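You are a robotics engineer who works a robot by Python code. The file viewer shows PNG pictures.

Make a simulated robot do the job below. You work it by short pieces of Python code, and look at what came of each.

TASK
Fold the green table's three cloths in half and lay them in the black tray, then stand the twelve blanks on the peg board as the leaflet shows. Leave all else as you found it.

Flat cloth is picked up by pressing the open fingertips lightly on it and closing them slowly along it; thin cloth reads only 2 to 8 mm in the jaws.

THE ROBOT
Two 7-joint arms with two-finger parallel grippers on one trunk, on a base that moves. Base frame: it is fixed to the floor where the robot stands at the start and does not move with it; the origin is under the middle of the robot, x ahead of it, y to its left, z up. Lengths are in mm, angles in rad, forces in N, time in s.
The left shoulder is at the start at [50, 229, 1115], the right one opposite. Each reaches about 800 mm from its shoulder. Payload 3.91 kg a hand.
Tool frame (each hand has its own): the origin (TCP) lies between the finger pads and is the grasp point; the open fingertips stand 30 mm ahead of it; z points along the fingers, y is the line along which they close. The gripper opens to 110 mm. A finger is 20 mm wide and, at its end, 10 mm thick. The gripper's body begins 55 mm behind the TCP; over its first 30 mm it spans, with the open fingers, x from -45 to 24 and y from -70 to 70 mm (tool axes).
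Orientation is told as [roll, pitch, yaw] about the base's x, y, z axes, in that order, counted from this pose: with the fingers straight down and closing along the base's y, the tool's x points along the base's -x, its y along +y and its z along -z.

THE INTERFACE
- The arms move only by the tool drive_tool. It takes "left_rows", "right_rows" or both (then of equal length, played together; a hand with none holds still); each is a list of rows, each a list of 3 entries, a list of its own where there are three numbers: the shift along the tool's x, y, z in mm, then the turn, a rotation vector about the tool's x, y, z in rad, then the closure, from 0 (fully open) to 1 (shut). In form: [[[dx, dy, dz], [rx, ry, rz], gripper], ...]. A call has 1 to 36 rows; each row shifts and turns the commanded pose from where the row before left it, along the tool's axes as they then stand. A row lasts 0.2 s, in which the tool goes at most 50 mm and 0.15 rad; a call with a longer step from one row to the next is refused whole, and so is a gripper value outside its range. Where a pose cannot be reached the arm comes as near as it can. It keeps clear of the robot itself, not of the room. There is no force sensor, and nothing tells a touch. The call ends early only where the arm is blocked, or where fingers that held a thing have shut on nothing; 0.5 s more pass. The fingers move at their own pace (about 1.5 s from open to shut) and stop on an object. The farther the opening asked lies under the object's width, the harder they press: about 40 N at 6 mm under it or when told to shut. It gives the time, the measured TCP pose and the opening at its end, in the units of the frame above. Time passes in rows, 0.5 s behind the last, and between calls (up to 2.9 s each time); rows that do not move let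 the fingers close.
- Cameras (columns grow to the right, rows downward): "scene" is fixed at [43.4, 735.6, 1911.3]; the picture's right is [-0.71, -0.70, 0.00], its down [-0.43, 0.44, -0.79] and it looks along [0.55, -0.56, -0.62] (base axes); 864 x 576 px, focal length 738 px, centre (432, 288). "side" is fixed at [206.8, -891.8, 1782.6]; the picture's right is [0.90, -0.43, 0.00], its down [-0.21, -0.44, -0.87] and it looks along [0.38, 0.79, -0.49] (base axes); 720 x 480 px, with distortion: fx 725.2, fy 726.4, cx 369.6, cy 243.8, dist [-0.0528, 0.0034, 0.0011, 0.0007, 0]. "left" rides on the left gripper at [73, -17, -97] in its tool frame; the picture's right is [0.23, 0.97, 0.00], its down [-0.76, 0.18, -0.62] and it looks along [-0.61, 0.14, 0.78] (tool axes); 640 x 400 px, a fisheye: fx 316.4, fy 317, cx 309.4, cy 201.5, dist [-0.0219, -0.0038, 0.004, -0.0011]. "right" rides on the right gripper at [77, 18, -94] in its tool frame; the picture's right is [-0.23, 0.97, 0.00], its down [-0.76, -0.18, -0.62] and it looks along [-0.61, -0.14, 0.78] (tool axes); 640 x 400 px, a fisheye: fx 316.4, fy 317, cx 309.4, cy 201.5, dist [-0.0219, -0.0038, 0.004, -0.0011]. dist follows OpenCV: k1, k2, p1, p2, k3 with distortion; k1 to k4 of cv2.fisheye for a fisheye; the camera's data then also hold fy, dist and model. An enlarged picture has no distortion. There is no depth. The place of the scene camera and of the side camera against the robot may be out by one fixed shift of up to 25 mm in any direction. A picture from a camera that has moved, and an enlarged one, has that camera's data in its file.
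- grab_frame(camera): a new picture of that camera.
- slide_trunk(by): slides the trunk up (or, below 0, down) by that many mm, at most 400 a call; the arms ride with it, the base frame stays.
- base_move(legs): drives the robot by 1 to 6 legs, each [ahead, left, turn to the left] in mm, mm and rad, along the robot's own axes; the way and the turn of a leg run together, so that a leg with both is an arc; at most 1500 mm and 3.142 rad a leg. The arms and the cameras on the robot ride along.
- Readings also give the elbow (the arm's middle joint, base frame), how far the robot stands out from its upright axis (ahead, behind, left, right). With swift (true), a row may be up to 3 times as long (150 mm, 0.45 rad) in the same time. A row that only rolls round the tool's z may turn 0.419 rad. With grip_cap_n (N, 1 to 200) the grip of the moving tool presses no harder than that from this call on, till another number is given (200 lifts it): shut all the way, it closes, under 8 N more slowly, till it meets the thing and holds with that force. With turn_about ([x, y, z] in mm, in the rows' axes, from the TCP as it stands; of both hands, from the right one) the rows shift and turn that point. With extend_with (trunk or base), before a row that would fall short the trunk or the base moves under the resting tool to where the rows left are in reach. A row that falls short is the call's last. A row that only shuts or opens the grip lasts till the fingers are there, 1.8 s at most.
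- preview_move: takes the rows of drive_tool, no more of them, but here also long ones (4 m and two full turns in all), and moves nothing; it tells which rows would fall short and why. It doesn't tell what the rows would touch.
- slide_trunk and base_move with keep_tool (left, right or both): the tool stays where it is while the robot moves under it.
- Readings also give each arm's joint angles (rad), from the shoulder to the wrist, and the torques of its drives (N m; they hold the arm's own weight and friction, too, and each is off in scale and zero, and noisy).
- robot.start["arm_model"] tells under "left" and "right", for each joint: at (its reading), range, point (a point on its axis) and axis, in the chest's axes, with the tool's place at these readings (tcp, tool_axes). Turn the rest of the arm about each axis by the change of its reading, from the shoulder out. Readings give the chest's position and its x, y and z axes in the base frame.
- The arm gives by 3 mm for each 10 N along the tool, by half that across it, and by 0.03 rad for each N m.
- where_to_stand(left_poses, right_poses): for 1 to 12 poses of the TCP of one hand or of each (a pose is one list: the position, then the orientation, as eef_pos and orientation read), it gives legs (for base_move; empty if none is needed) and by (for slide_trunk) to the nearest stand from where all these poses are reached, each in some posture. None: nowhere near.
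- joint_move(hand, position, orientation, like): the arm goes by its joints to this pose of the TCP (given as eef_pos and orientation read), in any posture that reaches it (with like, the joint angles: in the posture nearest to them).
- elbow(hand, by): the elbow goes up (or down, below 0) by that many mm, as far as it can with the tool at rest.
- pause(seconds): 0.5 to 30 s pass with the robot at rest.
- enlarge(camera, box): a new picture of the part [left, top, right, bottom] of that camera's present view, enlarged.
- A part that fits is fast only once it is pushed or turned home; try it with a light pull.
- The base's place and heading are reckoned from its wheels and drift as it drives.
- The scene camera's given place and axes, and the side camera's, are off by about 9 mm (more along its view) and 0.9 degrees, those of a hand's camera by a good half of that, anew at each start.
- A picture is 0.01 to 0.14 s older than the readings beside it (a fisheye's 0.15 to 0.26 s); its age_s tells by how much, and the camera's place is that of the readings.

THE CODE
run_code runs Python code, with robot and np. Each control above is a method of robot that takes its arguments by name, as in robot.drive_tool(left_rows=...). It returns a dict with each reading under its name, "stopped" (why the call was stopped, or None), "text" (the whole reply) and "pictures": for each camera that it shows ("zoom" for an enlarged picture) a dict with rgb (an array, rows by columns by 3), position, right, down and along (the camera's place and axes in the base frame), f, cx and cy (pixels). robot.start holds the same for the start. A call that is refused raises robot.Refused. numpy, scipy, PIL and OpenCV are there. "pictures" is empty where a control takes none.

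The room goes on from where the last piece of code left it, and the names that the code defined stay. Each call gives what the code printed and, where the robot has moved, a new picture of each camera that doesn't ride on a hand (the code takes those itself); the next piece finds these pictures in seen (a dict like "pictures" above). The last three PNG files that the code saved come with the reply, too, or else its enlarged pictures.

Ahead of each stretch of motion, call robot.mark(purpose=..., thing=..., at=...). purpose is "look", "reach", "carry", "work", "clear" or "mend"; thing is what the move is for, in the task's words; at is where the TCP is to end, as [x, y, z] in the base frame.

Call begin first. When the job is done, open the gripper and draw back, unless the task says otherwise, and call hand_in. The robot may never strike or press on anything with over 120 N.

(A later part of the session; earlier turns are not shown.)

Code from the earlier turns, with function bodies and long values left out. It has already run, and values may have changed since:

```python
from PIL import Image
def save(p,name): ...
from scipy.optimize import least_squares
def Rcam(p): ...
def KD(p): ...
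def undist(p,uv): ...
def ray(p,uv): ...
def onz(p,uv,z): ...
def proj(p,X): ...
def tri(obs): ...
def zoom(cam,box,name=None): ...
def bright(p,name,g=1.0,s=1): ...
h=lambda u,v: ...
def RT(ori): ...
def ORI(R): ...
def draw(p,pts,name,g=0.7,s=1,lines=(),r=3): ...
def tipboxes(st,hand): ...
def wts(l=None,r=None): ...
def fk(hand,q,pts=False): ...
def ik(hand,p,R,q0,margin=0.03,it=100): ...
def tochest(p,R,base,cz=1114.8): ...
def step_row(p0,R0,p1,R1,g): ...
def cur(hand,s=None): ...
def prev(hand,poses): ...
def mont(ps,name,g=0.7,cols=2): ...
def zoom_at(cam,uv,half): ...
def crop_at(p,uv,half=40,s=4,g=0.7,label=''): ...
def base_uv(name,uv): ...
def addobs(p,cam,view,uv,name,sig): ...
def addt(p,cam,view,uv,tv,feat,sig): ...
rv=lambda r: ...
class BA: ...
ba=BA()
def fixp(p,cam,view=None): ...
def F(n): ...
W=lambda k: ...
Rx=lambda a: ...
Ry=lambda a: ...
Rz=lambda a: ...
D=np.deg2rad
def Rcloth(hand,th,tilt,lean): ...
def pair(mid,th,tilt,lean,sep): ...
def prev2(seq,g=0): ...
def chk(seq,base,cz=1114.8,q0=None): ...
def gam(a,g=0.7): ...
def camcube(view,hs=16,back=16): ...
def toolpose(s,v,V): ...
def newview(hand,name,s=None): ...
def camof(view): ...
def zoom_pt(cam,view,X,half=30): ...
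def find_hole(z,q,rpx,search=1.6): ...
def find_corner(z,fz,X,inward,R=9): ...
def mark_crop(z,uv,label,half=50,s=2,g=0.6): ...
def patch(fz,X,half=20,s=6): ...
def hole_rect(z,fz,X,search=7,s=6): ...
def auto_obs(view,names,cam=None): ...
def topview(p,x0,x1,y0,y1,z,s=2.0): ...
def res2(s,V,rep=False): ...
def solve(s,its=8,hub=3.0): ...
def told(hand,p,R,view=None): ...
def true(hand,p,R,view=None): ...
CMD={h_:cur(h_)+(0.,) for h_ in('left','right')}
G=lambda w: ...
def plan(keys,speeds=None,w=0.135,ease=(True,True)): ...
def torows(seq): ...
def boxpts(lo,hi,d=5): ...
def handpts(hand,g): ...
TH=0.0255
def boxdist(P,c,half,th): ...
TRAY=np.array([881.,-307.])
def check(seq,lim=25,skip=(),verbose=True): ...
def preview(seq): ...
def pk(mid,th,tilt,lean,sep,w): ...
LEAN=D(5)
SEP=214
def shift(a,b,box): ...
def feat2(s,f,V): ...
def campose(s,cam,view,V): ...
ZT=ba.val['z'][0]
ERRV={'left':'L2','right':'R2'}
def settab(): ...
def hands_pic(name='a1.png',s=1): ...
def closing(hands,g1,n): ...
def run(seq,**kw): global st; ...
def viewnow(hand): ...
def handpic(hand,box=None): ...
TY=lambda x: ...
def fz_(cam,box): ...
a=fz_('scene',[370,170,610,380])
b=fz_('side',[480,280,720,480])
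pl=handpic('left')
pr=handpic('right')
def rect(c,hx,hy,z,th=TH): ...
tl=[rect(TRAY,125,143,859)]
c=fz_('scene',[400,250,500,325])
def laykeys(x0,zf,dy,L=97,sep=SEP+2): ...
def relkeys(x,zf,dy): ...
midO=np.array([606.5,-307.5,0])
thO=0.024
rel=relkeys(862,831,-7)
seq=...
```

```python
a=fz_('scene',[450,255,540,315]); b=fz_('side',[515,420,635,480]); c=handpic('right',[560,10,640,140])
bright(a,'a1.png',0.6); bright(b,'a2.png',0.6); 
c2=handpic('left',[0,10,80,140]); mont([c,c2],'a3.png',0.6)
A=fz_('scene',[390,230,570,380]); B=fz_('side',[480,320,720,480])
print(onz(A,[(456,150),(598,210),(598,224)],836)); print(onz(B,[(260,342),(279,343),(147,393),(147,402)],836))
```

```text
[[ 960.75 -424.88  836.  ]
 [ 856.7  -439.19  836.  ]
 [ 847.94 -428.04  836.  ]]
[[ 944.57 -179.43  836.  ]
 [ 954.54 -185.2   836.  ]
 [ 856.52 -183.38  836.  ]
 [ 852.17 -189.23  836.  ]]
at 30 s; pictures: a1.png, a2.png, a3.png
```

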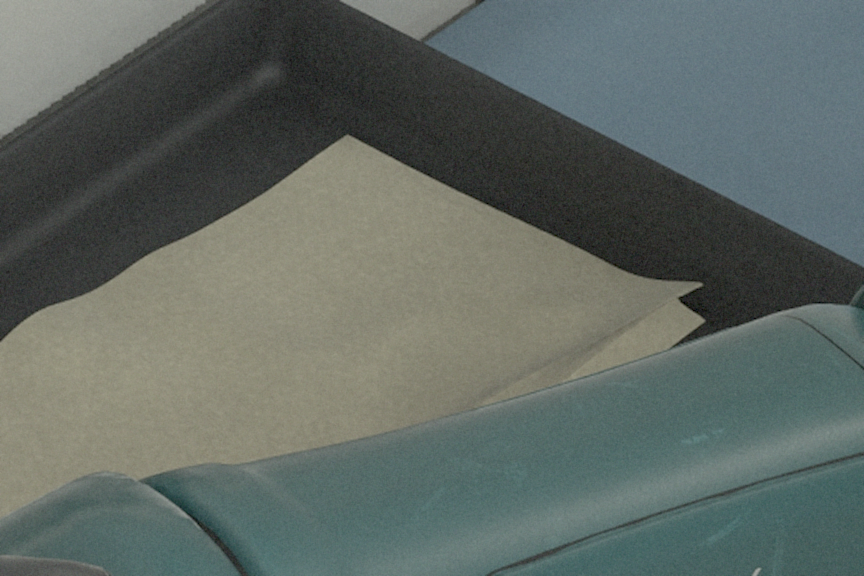

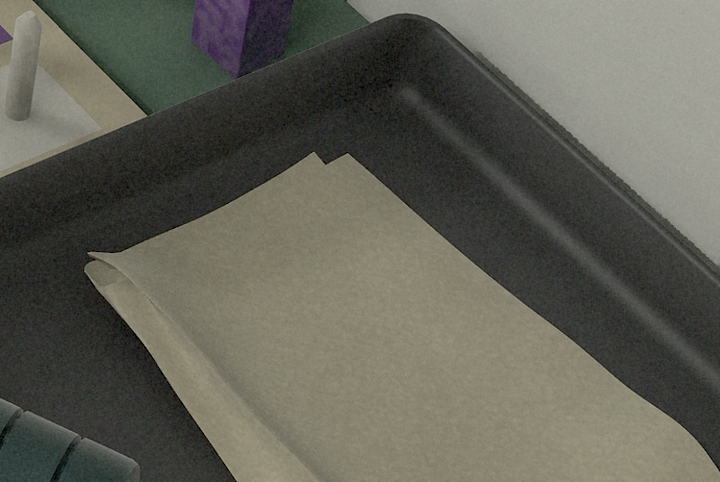

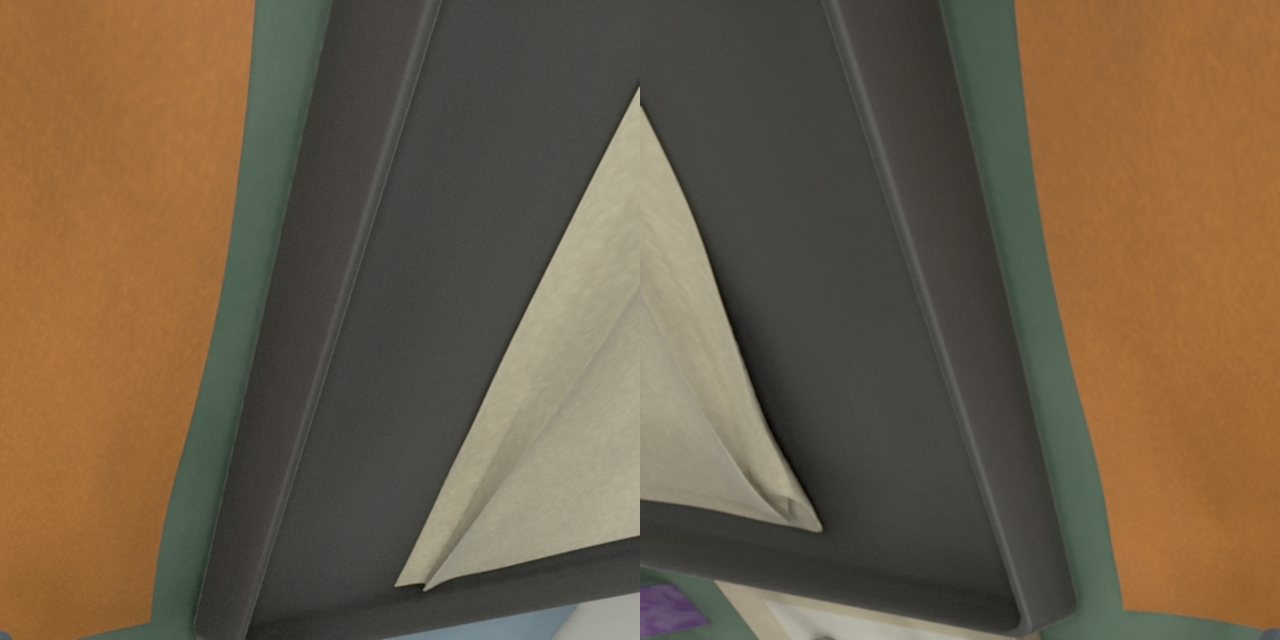

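```python
def locate(view,obs,sig=0.0015,prior=(2,2,2,4,4,4),verbose=True):
    "obs: list of (pic,uv,X)"
    hand=camof(view); e0=ba.val['v_'+view].copy(); V=dict(ba.val); Dd=[(undist(p,uv)[0],np.array(X,float)) for p,uv,X in obs]
    def f(e):
        V['v_'+view]=e; o,R=ba.campose(hand,view,V); r=[]
        for d,X in Dd: c=R.T@(X-o); r.append((c/np.linalg.norm(c)-d)/sig)
        return np.r_[np.concatenate(r),(e-e0)/prior]
    s=least_squares(f,e0,loss='soft_l1',f_scale=2); ba.val['v_'+view]=s.x; ERRV[hand]=view
    if verbose: print(view,'err',s.x,'sd',np.sqrt(np.diag(np.linalg.inv(s.jac.T@s.jac)))[:3],'res',np.linalg.norm(s.fun[:-6].reshape(-1,3),axis=1).round(1))
vl=viewnow('left'); vr=viewnow('right')
o1,i1=auto_obs(vl,['or_FL','or_NL']); o2,i2=auto_obs(vr,['or_FR','or_NR'])
mont(i1+i2,'a2.png',cols=4)
locate(vl,[(z,uv,W(k)) for z,_,_,uv,k in o1]); locate(vr,[(z,uv,W(k)) for z,_,_,uv,k in o2])
print([ (k,W(k)) for k in('or_FL','or_NL','or_FR','or_NR')])
zl=zoom('left',[100,0,540,220]); zr=zoom('right',[100,0,540,220])
mont([gam(topview(fixp(zl,'left',vl),450,750,-290,-140,ZT+1.5,3)),gam(topview(fixp(zr,'right',vr),450,750,-480,-330,ZT+1.5,3))],'a1.png')
mont([gam(topview(A,740,1020,-460,-150,835,2),.6),gam(topview(B,740,1020,-460,-150,835,2),.6)],'a3.png')
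```

```text
L9 err [ 1.12 -0.79 -1.3  -1.86 -0.26  2.13] sd [0.67 0.42 0.44] res [0.2 0.1]
R10 err [-0.74  3.38  2.02  0.28 -0.35  2.03] sd [0.68 0.44 0.48] res [0.3 0.3]
[('or_FL', array([ 729.14, -180.83,  829.28])), ('or_NL', array([ 476.9 , -185.13,  828.6 ])), ('or_FR', array([ 734.96, -428.62,  828.72])), ('or_NR', array([ 482.75, -433.54,  828.82]))]
at 30 s; pictures: a2.png, a1.png, a3.png
```

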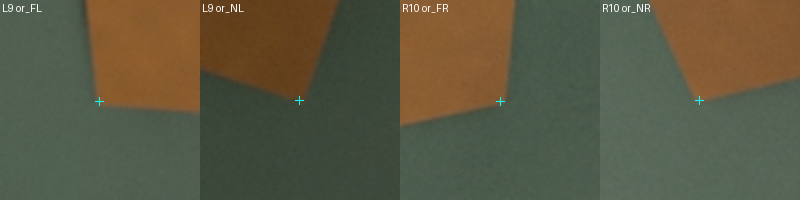

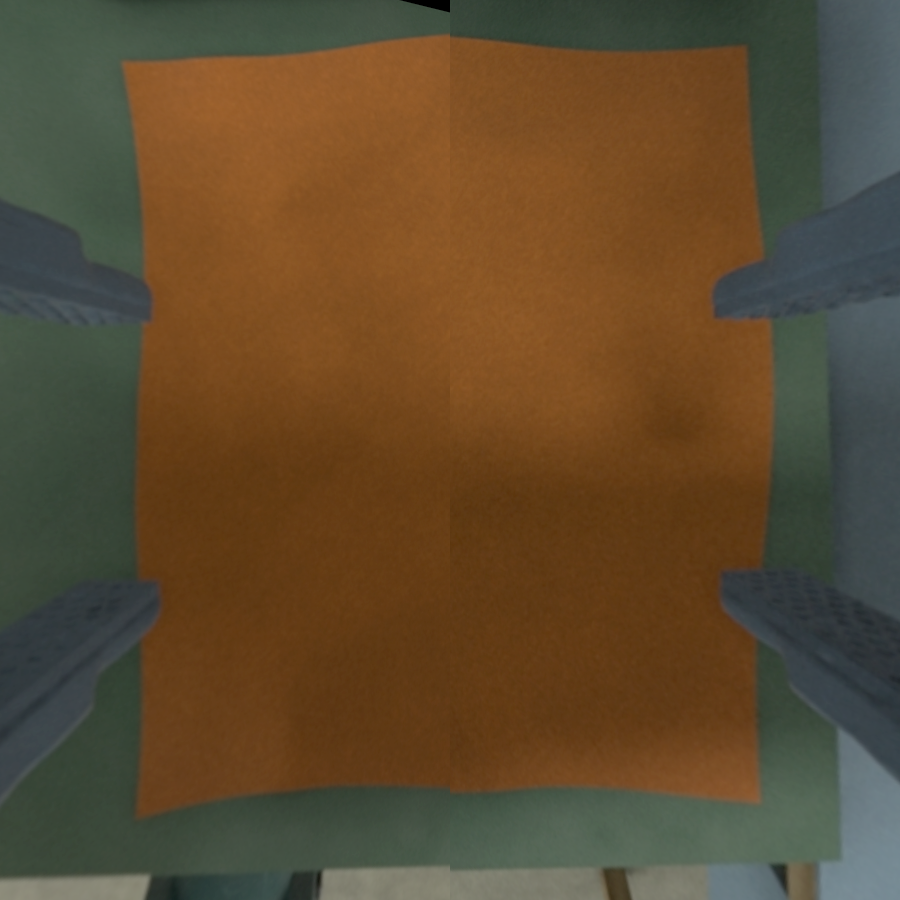

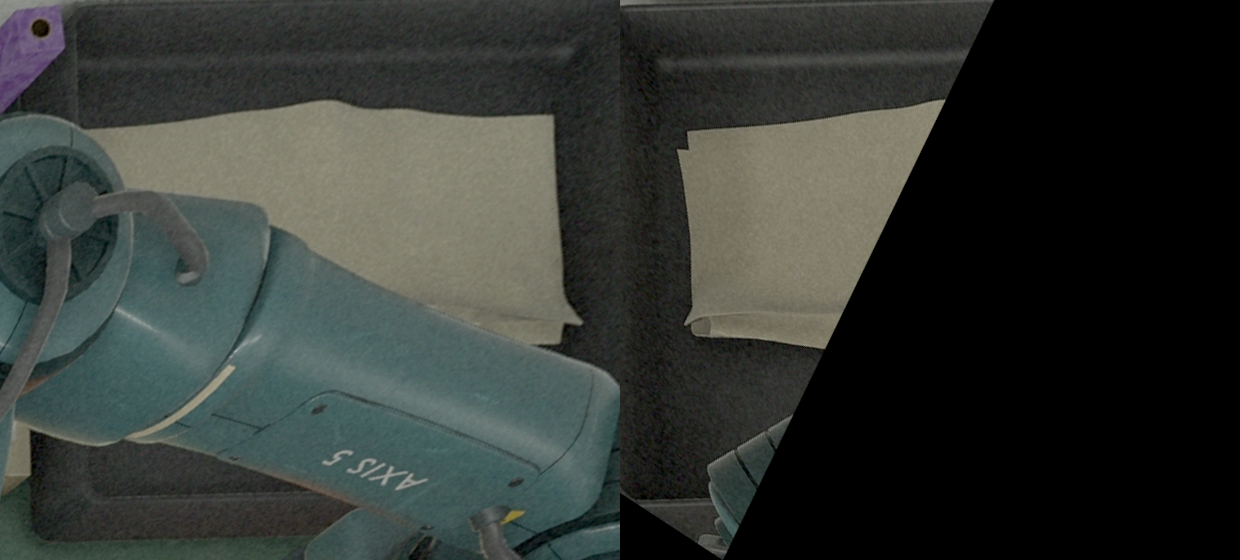

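```python
def pinch(mid,th,thing,w0=38):
    mid=np.array(mid,float)
    seq=plan([pk(mid+[0,0,845],th,0,LEAN,SEP,w0),pk(mid+[0,0,836],th,0,LEAN,SEP,w0),pk(mid+[0,0,827],th,0,LEAN,SEP,w0)],[14,9,5])
    check(seq,15,skip=['table'])
    if not preview(seq): return
    robot.mark(purpose='reach',thing=thing,at=seq[-1]['left'][0].round(0).tolist()); run(seq)
    lag=[cur(h_)[0][2]-CMD[h_][0][2] for h_ in CMD]
    if min(lag)<1.8 or max(lag)>7: print('check contact',lag); return
    ws=list(np.arange(w0-6,4,-6.))+[0,0]
    seq=[pk(mid+[0,0,827+i*0.12],th,0,LEAN,SEP,w) for i,w in enumerate(ws)]
    robot.mark(purpose='work',thing=thing,at=seq[-1]['left'][0].round(0).tolist()); run(seq)
midO=np.array([607.2,-311.5,0])
pinch(midO,thO,'orange cloth')
hands_pic('a1.png');
mont([zoom('left',[230,20,410,200]),zoom('right',[220,20,400,200])],'a2.png',0.6)
```

```text
7 rows; near: {}
every row is in reach
left at [ 604.9 -201.5  863.6] lag [ 0.07 -0.01  5.42] [-5. -5.  0.] w 38.9 tq [6.72, -1.05, 1.55, -0.38, 0.17, -0.34, -0.05]
right at [ 610.9 -424.6  859.2] lag [-0.54  0.23  4.34] [-5. -0.  3.] w 38.5 tq [1.61, -0.3, 1.31, -0.62, -0.03, -0.63, -0.05]
t 31.5 chest [292.6, -48.7, 1113.8]
STOPPED stopped in row 2 (left hand): the held thing left the tool; the commanded pose is now the measured one | stopped in row 2 (left hand): the held thing left the tool; the commanded pose is now the measured one
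left at [ 604.5 -202.2  863.9] lag [-0.33 -0.71  5.  ] [ 1. -2.  2.] w 24.1 tq [9.9, -0.33, 4.0, -1.31, -0.07, -0.31, -0.07]
right at [ 612.5 -424.4  859.3] lag [1.06 0.43 3.72] [-3. -0.  5.] w 26.6 tq [4.07, 0.36, 4.1, -1.32, -0.01, -0.1, -0.11]
t 33.1 chest [293.4, -49.3, 1113.0]
at 33 s; pictures: scene, side, a1.png, a2.png
```

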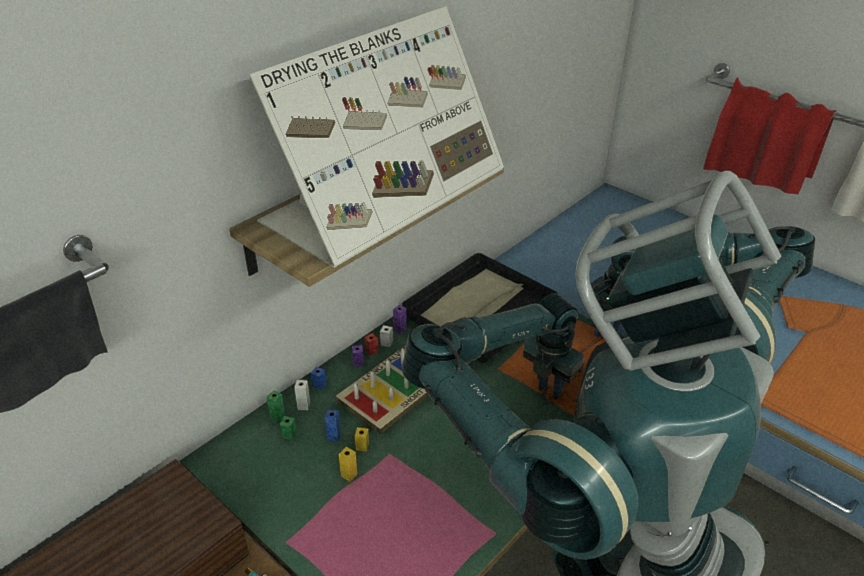

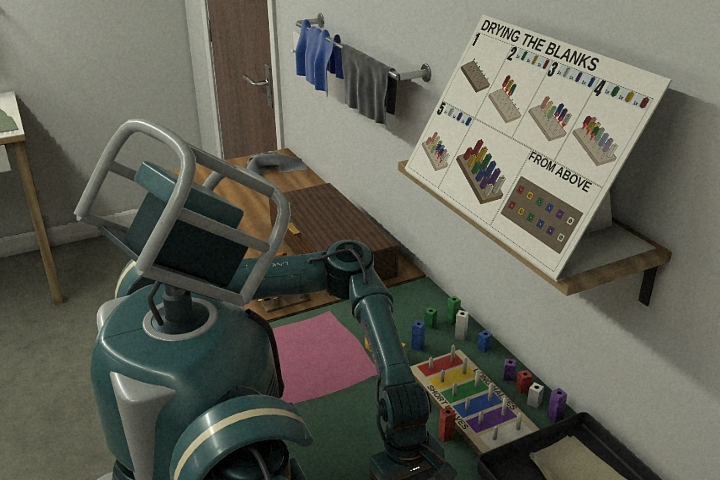

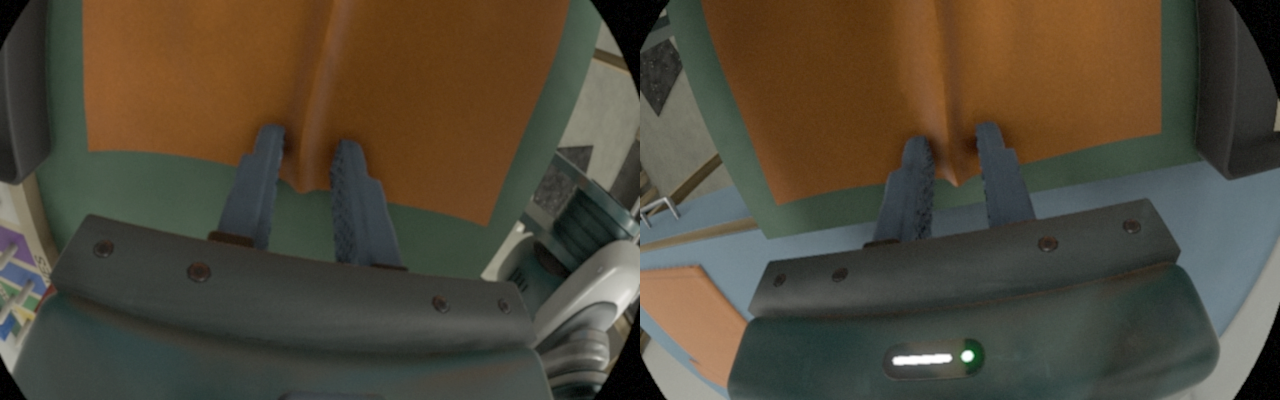

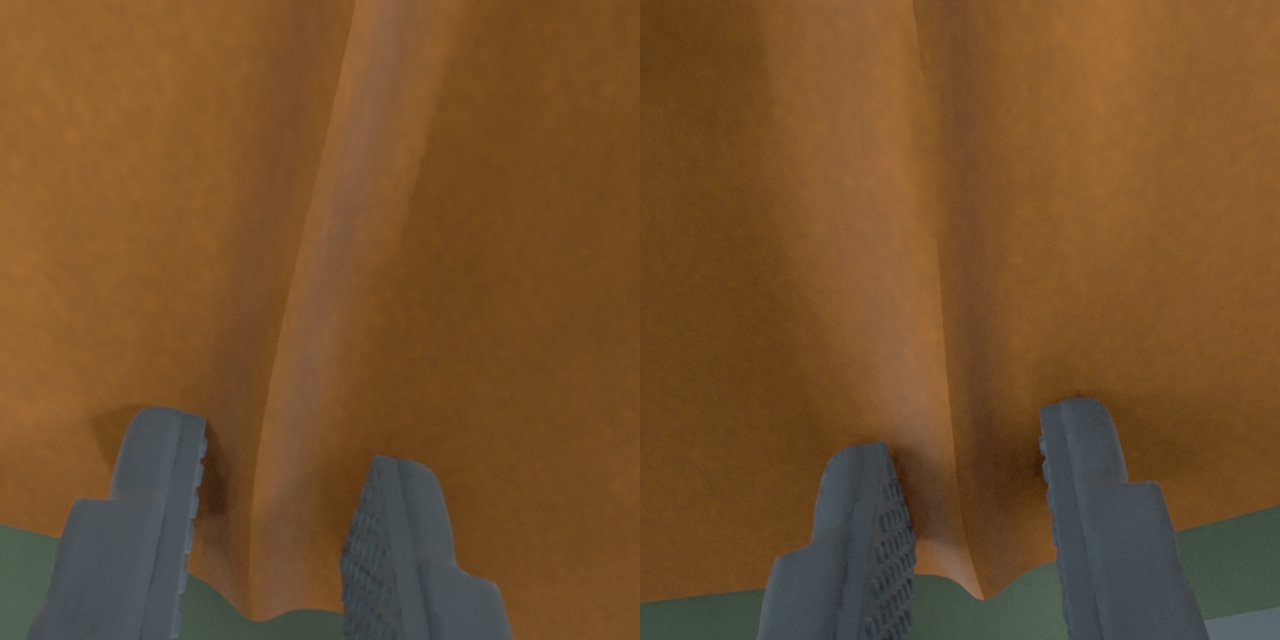

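```python
ws=[22,17,12,6,0,0,0]; zs=[829.6,828.4,827.2,826.8,827.4,828.6,829.8]
seq=[pk(midO+[0,0,z],thO,0,LEAN,SEP,w) for w,z in zip(ws,zs)]
robot.mark(purpose='work',thing='orange cloth',at=seq[-1]['left'][0].round(0).tolist()); run(seq)
pl=handpic('left'); pr=handpic('right'); mont([pl,pr],'a1.png',0.65)
mont([zoom('left',[230,20,410,200]),zoom('right',[220,20,400,200])],'a2.png',0.6)
```

```text
left at [ 604.9 -202.4  863.8] lag [ 0.07 -0.91  2.82] [-4.  2.  1.] w 3.9 tq [9.24, 0.56, 2.58, -0.19, 0.11, 0.02, -0.04]
right at [ 610.9 -424.7  859.3] lag [-0.54  0.13  1.64] [-1. -1. -1.] w 1.9 tq [4.02, 1.18, 3.23, -0.57, 0.05, -0.14, -0.03]
t 39.6 chest [293.0, -49.2, 1113.2]
at 40 s; pictures: scene, side, a1.png, a2.png
```

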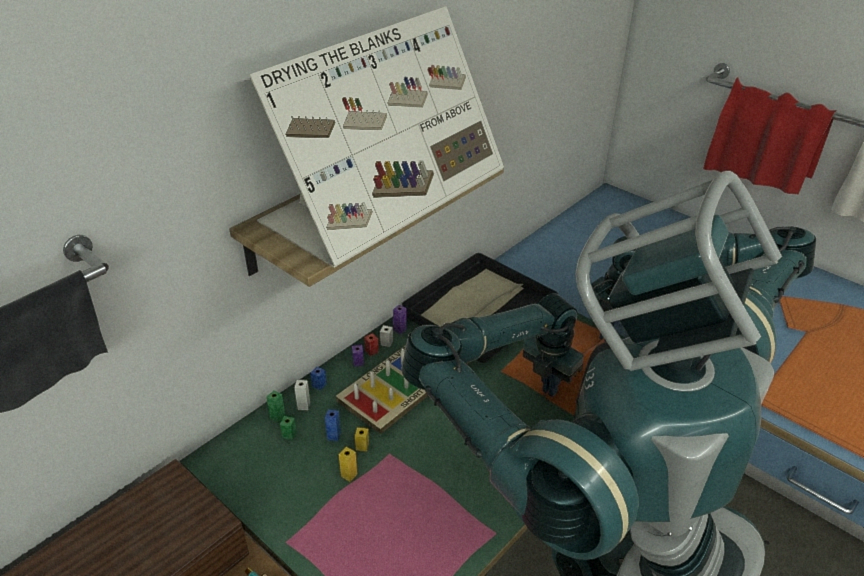

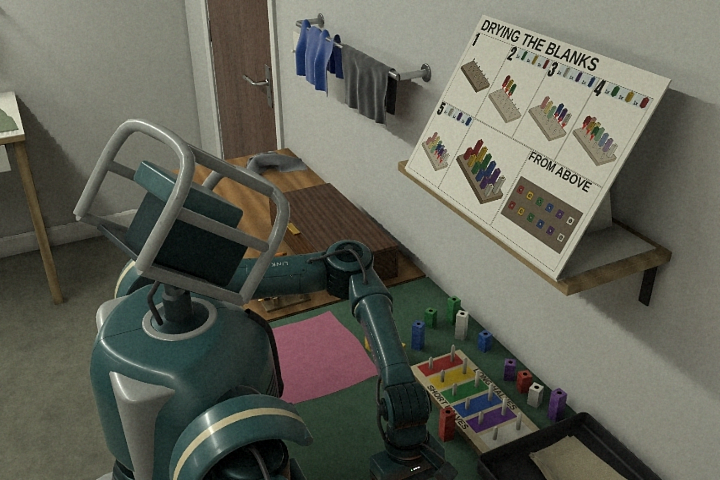

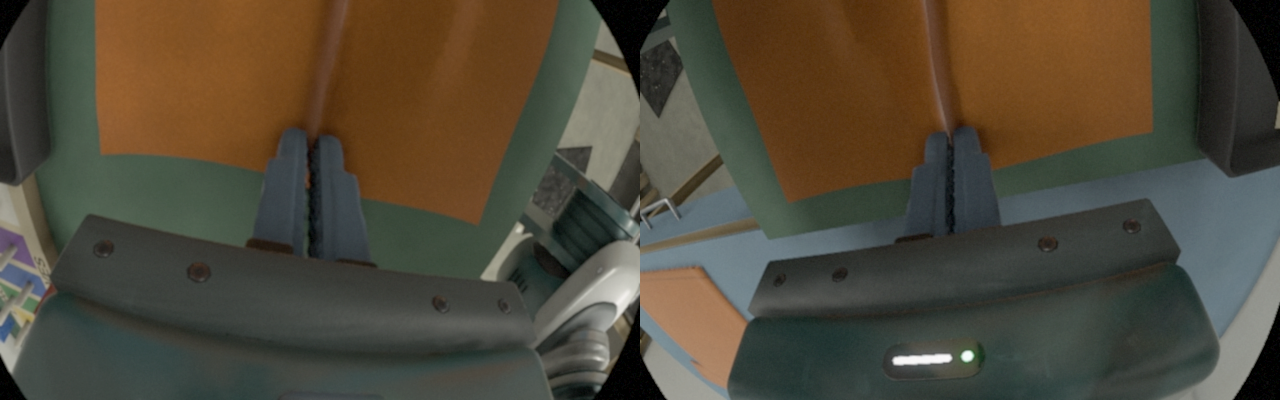

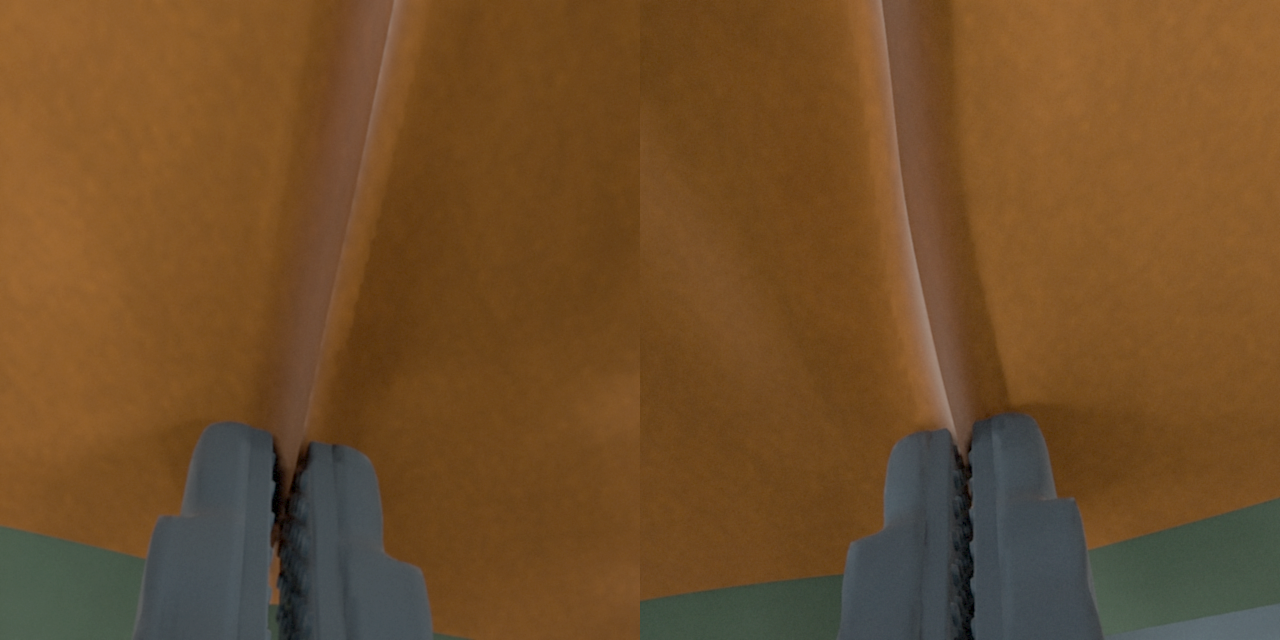

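```python
print('FL',onz(pl,(101,154),828.7),'NL',onz(pl,(478,225),828.7),'FR',onz(pr,(1153-640,133),828.7),'NR',onz(pr,(789-640,203),828.7))
for h_ in CMD:
    p,R=true(h_,*cur(h_)); print(h_,p+30*R[:,2])
keys=[pk([607.5,-311.5,900],thO,0,LEAN,SEP,0),pk([640,-311.5,965],thO,D(4),LEAN,SEP+1,0),pk([770,TY(770)-2,992],TH,D(27),LEAN,SEP+1,0),pk([938,TY(938)-2,980],TH,D(52),LEAN,SEP+1,0)]
seq=plan(keys,[20,28,36,28])
check(seq,40,skip=['table'])
if preview(seq):
    robot.mark(purpose='carry',thing='orange cloth',at=seq[-1]['left'][0].round(0).tolist())
    run(seq)
    pl=handpic('left'); pr=handpic('right'); mont([pl,pr],'a1.png',0.65)
    a=fz_('scene',[370,170,610,380]); b=fz_('side',[480,280,720,480]); bright(a,'a2.png',0.6); bright(b,'a3.png',0.6)
```

```text
FL [ 716.47 -178.62  828.7 ] NL [ 489.78 -184.8   828.7 ] FR [ 722.9  -428.11  828.7 ] NR [ 499.13 -433.53  828.7 ]
left [ 604.66 -205.55  832.63]
right [ 609.27 -418.37  831.44]
17 rows; near: {'hands': (35.0, 3)}
every row is in reach
left at [ 912.1 -199.4 1000.4] lag [ 0.18 -1.05  0.7 ] [-0. -2. -4.] w 1.8 tq [13.98, 2.74, 2.79, -4.11, -0.57, 0.16, 0.03]
right at [ 919.6 -422.4  995.8] lag [ 0.72  0.28 -0.58] [ 5.  6. -2.] w 1.9 tq [10.83, 2.34, 6.05, -2.06, -0.62, -0.5, -0.05]
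t 43.5 chest [293.7, -49.7, 1112.7]
at 44 s; pictures: scene, side, a1.png, a2.png, a3.png
```

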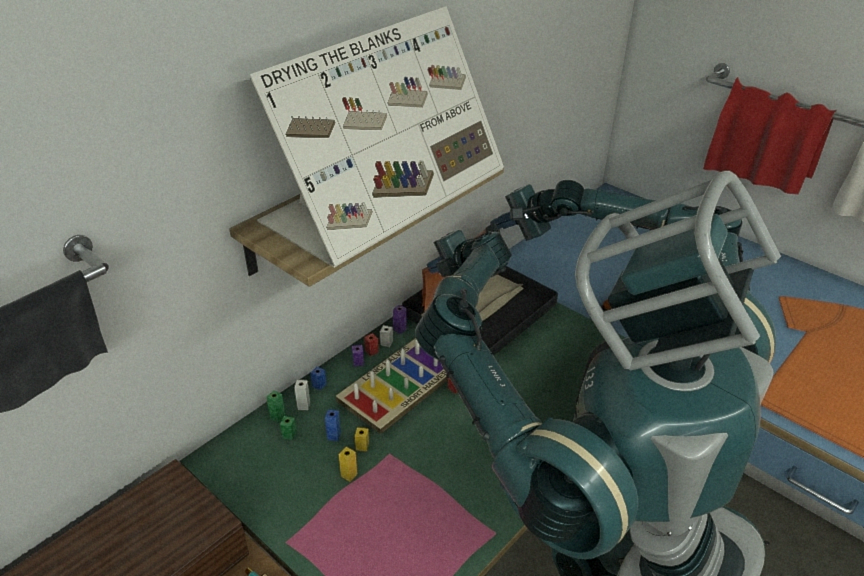

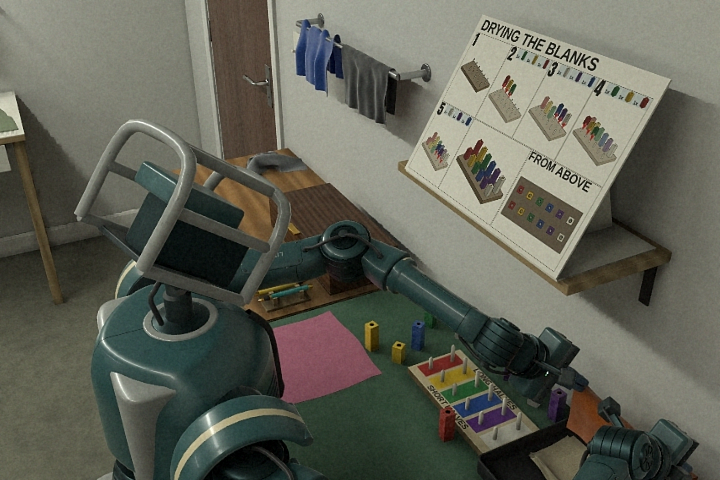

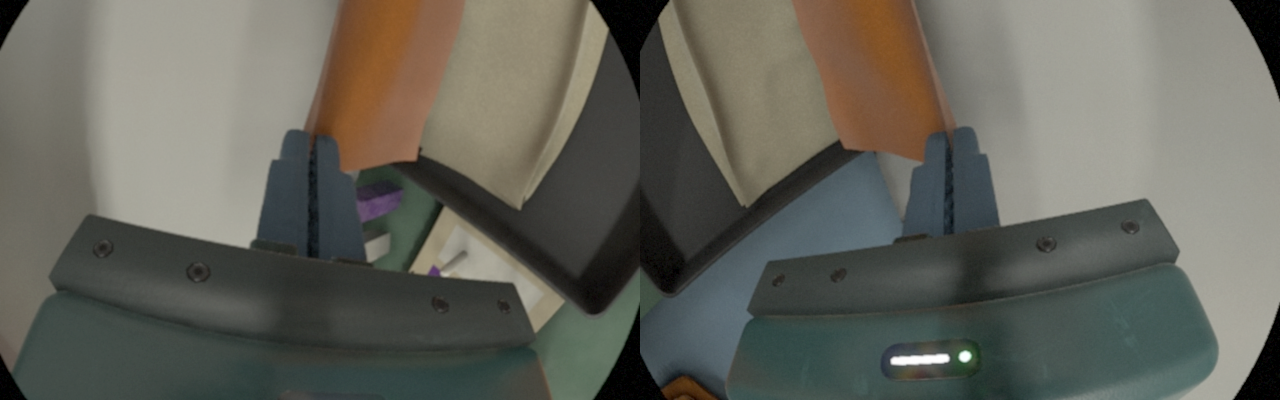

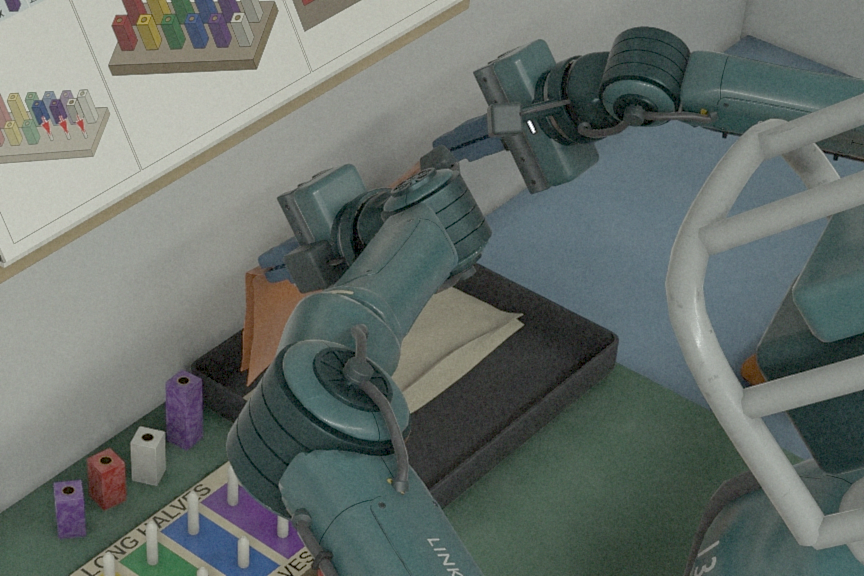

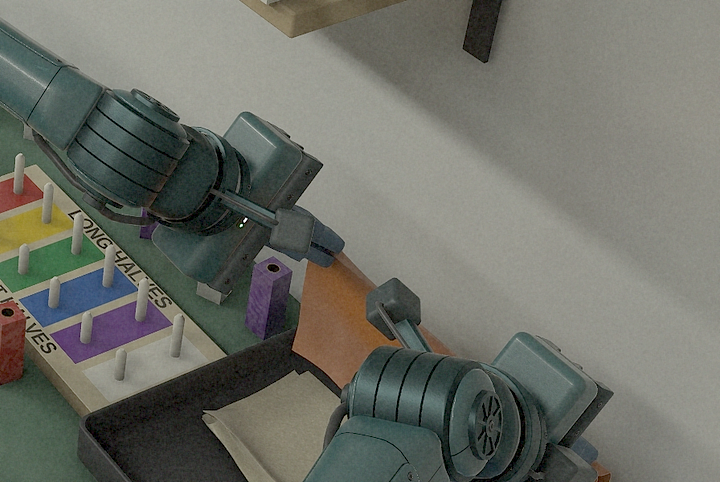

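```python
print(tri([(a,(247,386)),(b,(291,350)),(pl,(416,161))]))
print('right corner',[onz(pr,(845-640,149),z) for z in(860,865,870)])
print('beige fold right end, by right hand',onz(pr,(745-640,207),838),'left end by left hand',onz(pl,(519,209),836))
draw(pl,[],'t1.png',g=0.5,s=1.5,lines=tl); draw(pr,[],'t2.png',g=0.5,s=1.5,lines=tl)
mont([Image.open('t1.png'),Image.open('t2.png')],'a1.png',cols=1)
```

```text
(array([ 939.26, -179.18,  860.78]), array([1.5 , 2.03, 0.62]))
right corner [array([ 942.37, -427.38,  860.  ]), array([ 939.97, -425.74,  865.  ]), array([ 937.56, -424.1 ,  870.  ])]
beige fold right end, by right hand [ 852.1  -430.58  838.  ] left end by left hand [ 853.92 -187.58  836.  ]
at 44 s; pictures: t1.png, t2.png, a1.png
```

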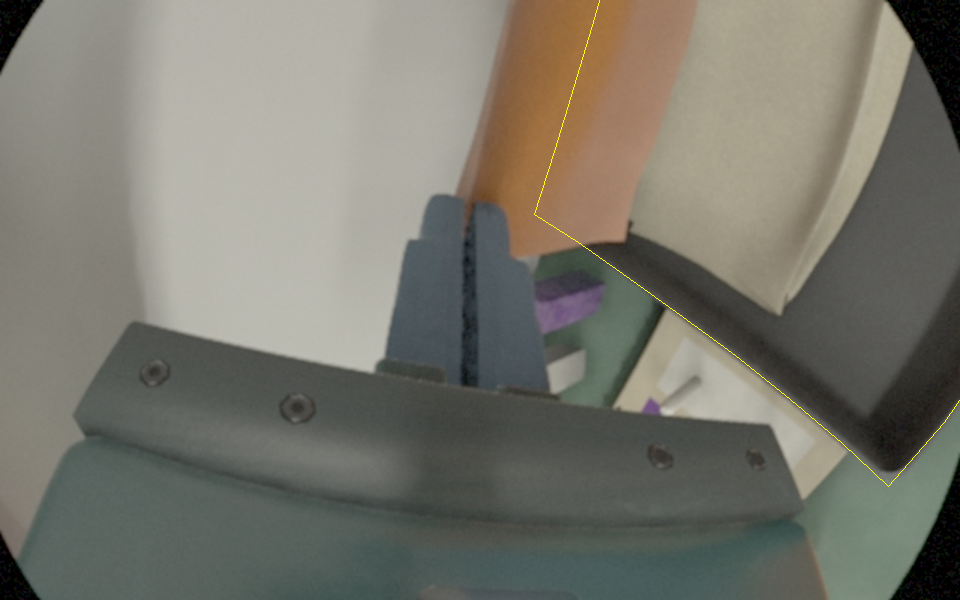

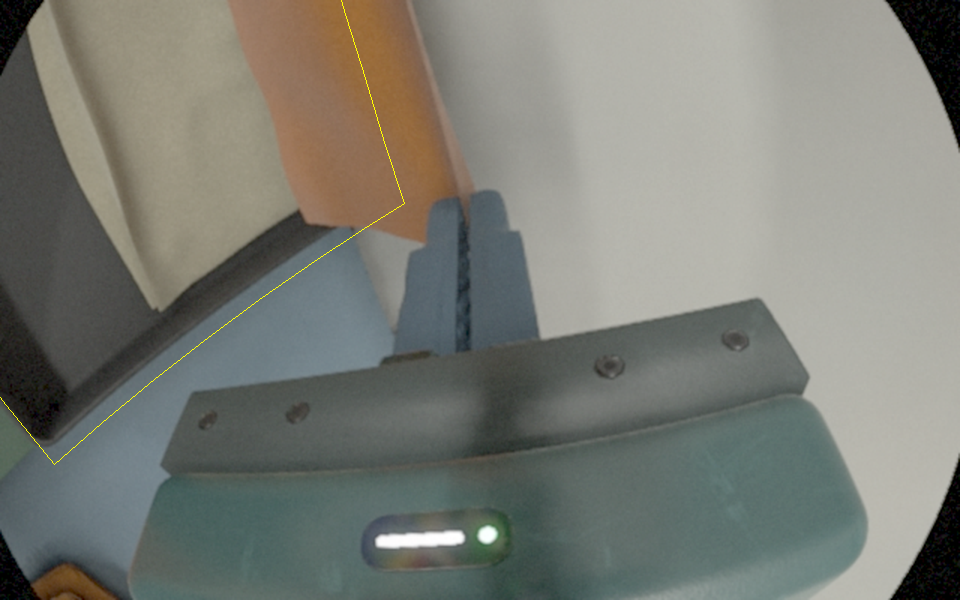

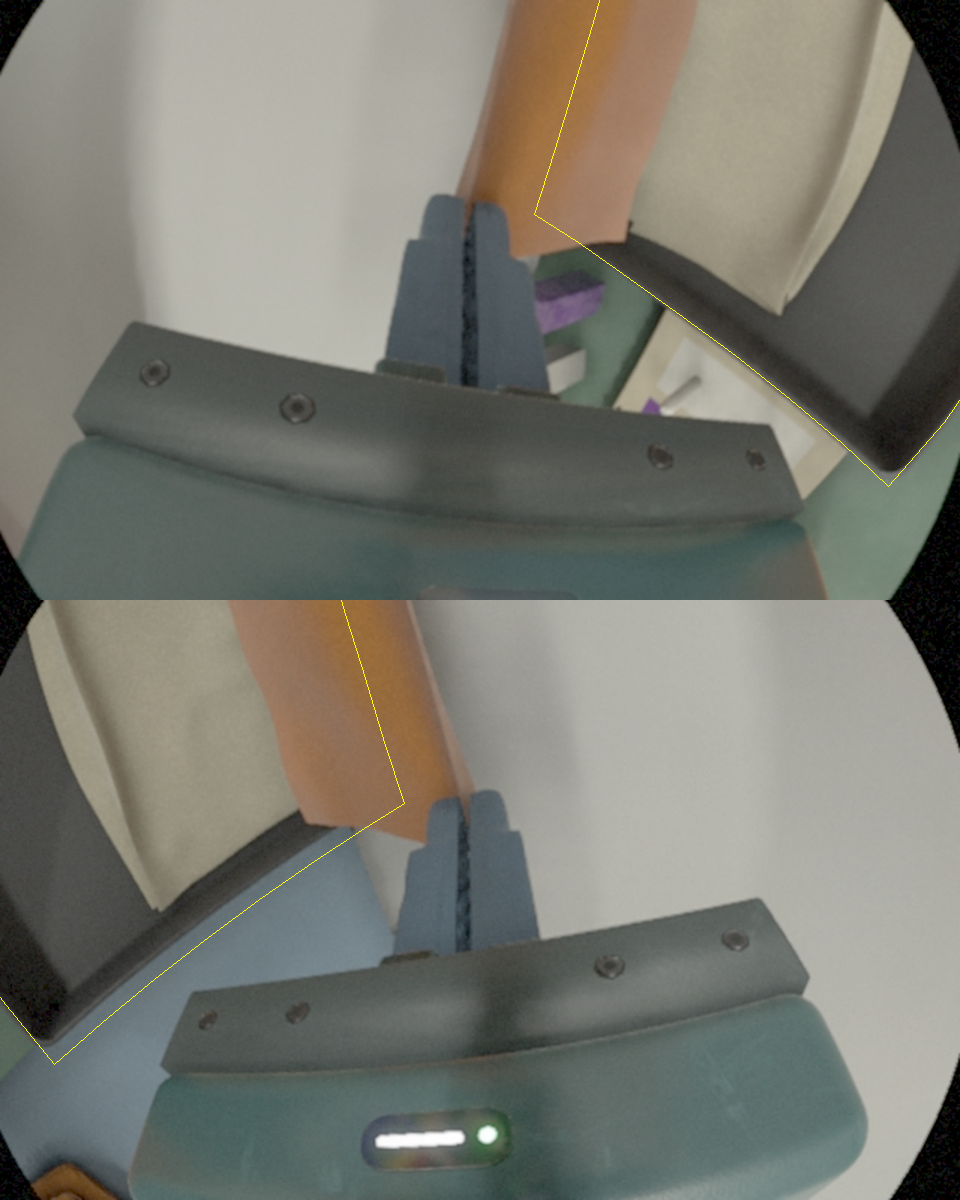

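```python
def laykeys(x0,zs,zend,dy,L,sep):
    P=[(x0,zs+L+5,52),(x0-12,zs+L-8,49),(x0-35,zs+L-29,45),(x0-L+45,zs+54,39),(x0-L+14,zs+22,34),(x0-L-2,zend,32)]
    return [pk([x,TY(x)+dy,z],TH,D(t),LEAN,sep,0) for x,z,t in P]
seq=plan(laykeys(941,836,843,-3,117,SEP+1),[14,12,14,14,12,8])
check(seq,20,skip=[])
if preview(seq):
    robot.mark(purpose='carry',thing='orange cloth',at=seq[-1]['left'][0].round(0).tolist())
    run(seq)
    hands_pic();
    bright(zoom('scene',[390,230,570,380]),'a2.png',0.6)
    bright(zoom('side',[480,380,680,480]),'a3.png',0.6)
```

```text
16 rows; near: {'right trayR': (15.5, 15), 'left table': (9.6, 15), 'right table': (9.6, 15)}
every row is in reach
left at [ 803.7 -203.   868.6] lag [ 0.08 -1.14 -1.04] [-1. -0.  1.] w 1.8 tq [12.34, 0.75, 3.51, -2.58, -0.17, 0.19, -0.04]
right at [ 810.4 -426.3  865. ] lag [-0.18 -0.11 -1.32] [ 4. -3.  4.] w 1.8 tq [8.58, 3.31, 5.48, -1.58, -0.51, -0.18, -0.01]
t 49.2 chest [293.6, -49.7, 1113.6]
at 50 s; pictures: scene, side, a1.png, a2.png, a3.png
```

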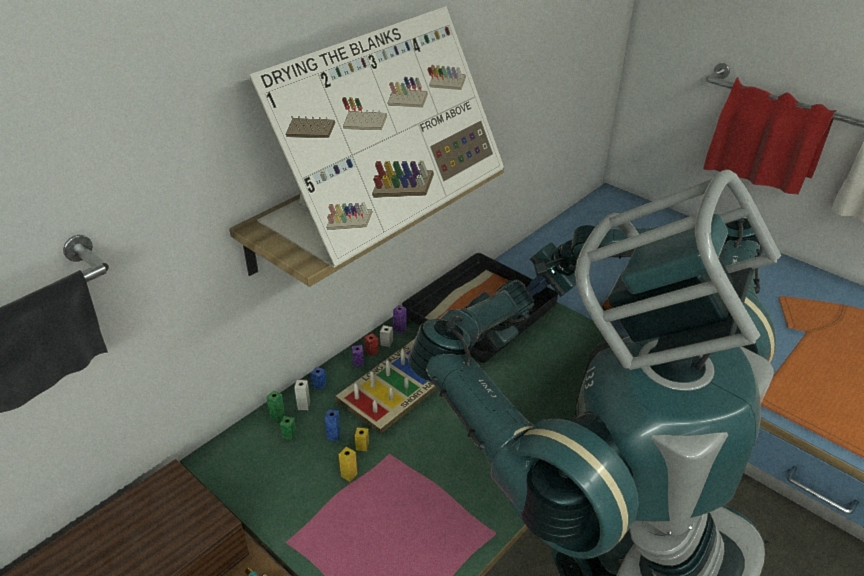

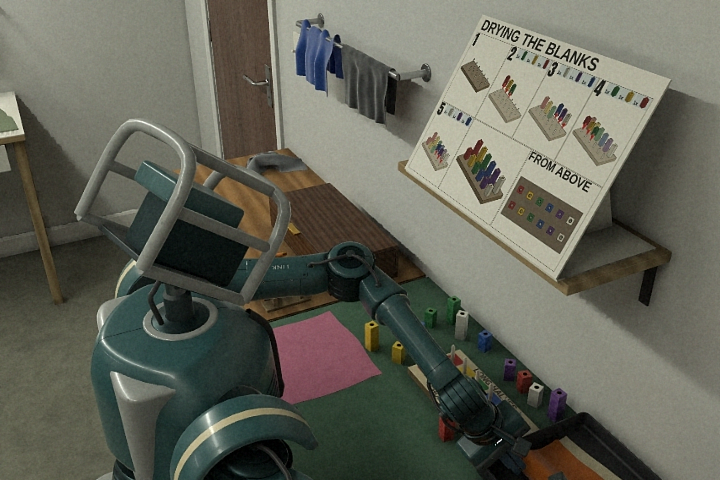

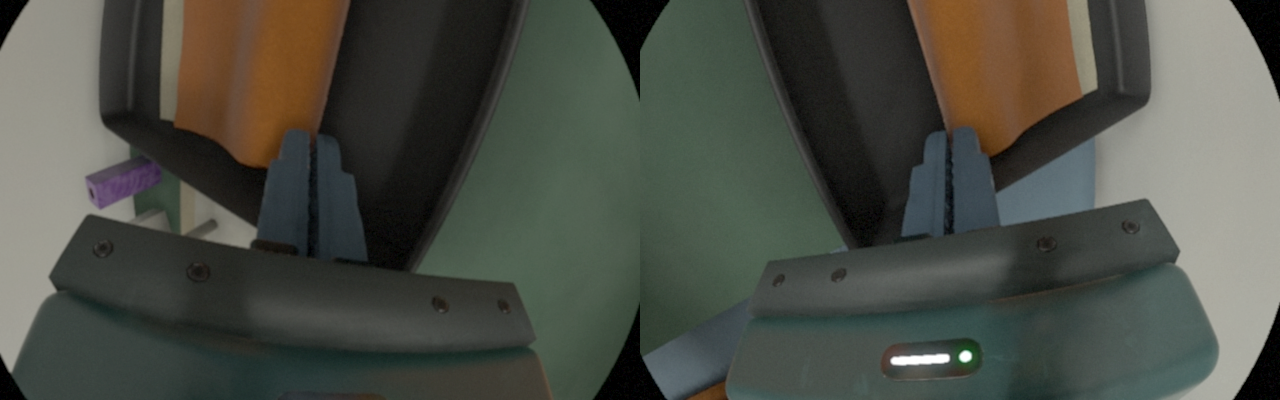

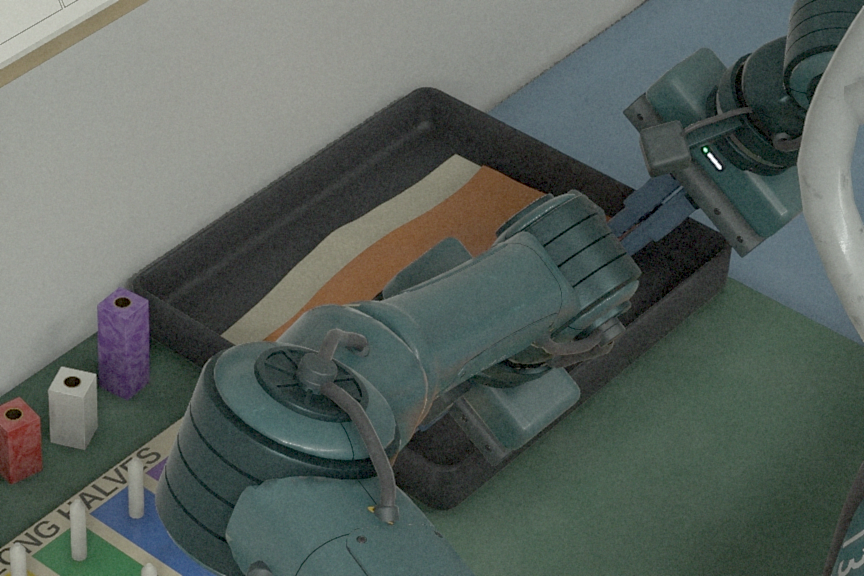

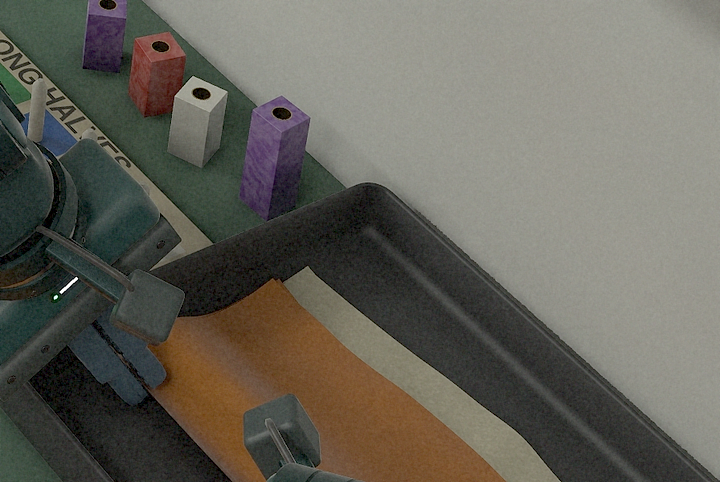

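```python
def relkeys(x,z,dy,sep):
    P=[(x-2,z+4,32,11),(x-10,z+11,32,20),(x-26,z+30,30,28),(x-58,z+76,22,36)]
    return [pk([a,TY(a)+dy,z],TH,D(t),LEAN,sep,w) for a,z,t,w in P]
midP=np.array([593,247.5,0]); thP=0.043
seq=plan(relkeys(822,843,-3,SEP+1)+[pk([670,-220,950],TH,D(8),LEAN,SEP,38),pk([605,60,940],0.035,0,LEAN,SEP,38),pk([593,225,900],thP,0,LEAN,SEP,38),pk(midP+[0,0,ZT+45],thP,0,LEAN,SEP,38)],[2.5,6,14,30,45,47,45,30],ease=(False,True))
check(seq,30,skip=[])
print([round((1-P['left'][2])*110) for P in seq])
if preview(seq):
    n=8
    robot.mark(purpose='clear',thing='orange cloth',at=seq[n-1]['left'][0].round(0).tolist())
    run(seq[:n])
    robot.mark(purpose='reach',thing='pink cloth',at=seq[-1]['left'][0].round(0).tolist())
    run(seq[n:])
    hands_pic();
    A=fz_('scene',[390,230,570,380]); bright(A,'a2.png',0.6)
    B=fz_('side',[480,380,680,480]); bright(B,'a3.png',0.6)
```

```text
22 rows; near: {'left table': (10.3, 0), 'left trayN': (14.5, 3), 'left trayL': (21.6, 0), 'right table': (10.3, 0), 'right trayN': (14.5, 3), 'right trayR': (15.6, 0)}
[7, 13, 18, 23, 27, 32, 35, 37, 38, 38, 38, 38, 38, 38, 38, 38, 38, 38, 38, 38, 38, 38]
every row is in reach
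left at [ 723.4 -190.   961.5] lag [-0.25 -0.13 -1.62] [ 2. -3. -2.] w 35.5 tq [11.93, 1.02, 4.19, -1.7, -0.21, -0.27, 0.02]
right at [ 731.  -414.7  958. ] lag [ 0.46 -0.66 -1.8 ] [ 4. -3. -3.] w 35.9 tq [6.82, -0.19, 5.53, -1.08, -0.03, -0.41, -0.05]
t 55.9 chest [293.7, -49.7, 1113.6]
left at [591.  356.9 901.4] lag [ 1.16 -0.58 -2.1 ] [-8. -0. -5.] w 38.5 tq [4.2, -0.97, 4.08, 0.12, 0.24, -0.13, 0.0]
right at [600.6 133.7 899.8] lag [-0.01 -0.57 -0.38] [ 4.  2. -2.] w 38.9 tq [11.09, 1.48, 5.76, -1.08, 0.02, -0.08, -0.02]
t 59.8 chest [293.7, -49.8, 1113.5]
at 60 s; pictures: scene, side, a1.png, a2.png, a3.png
```

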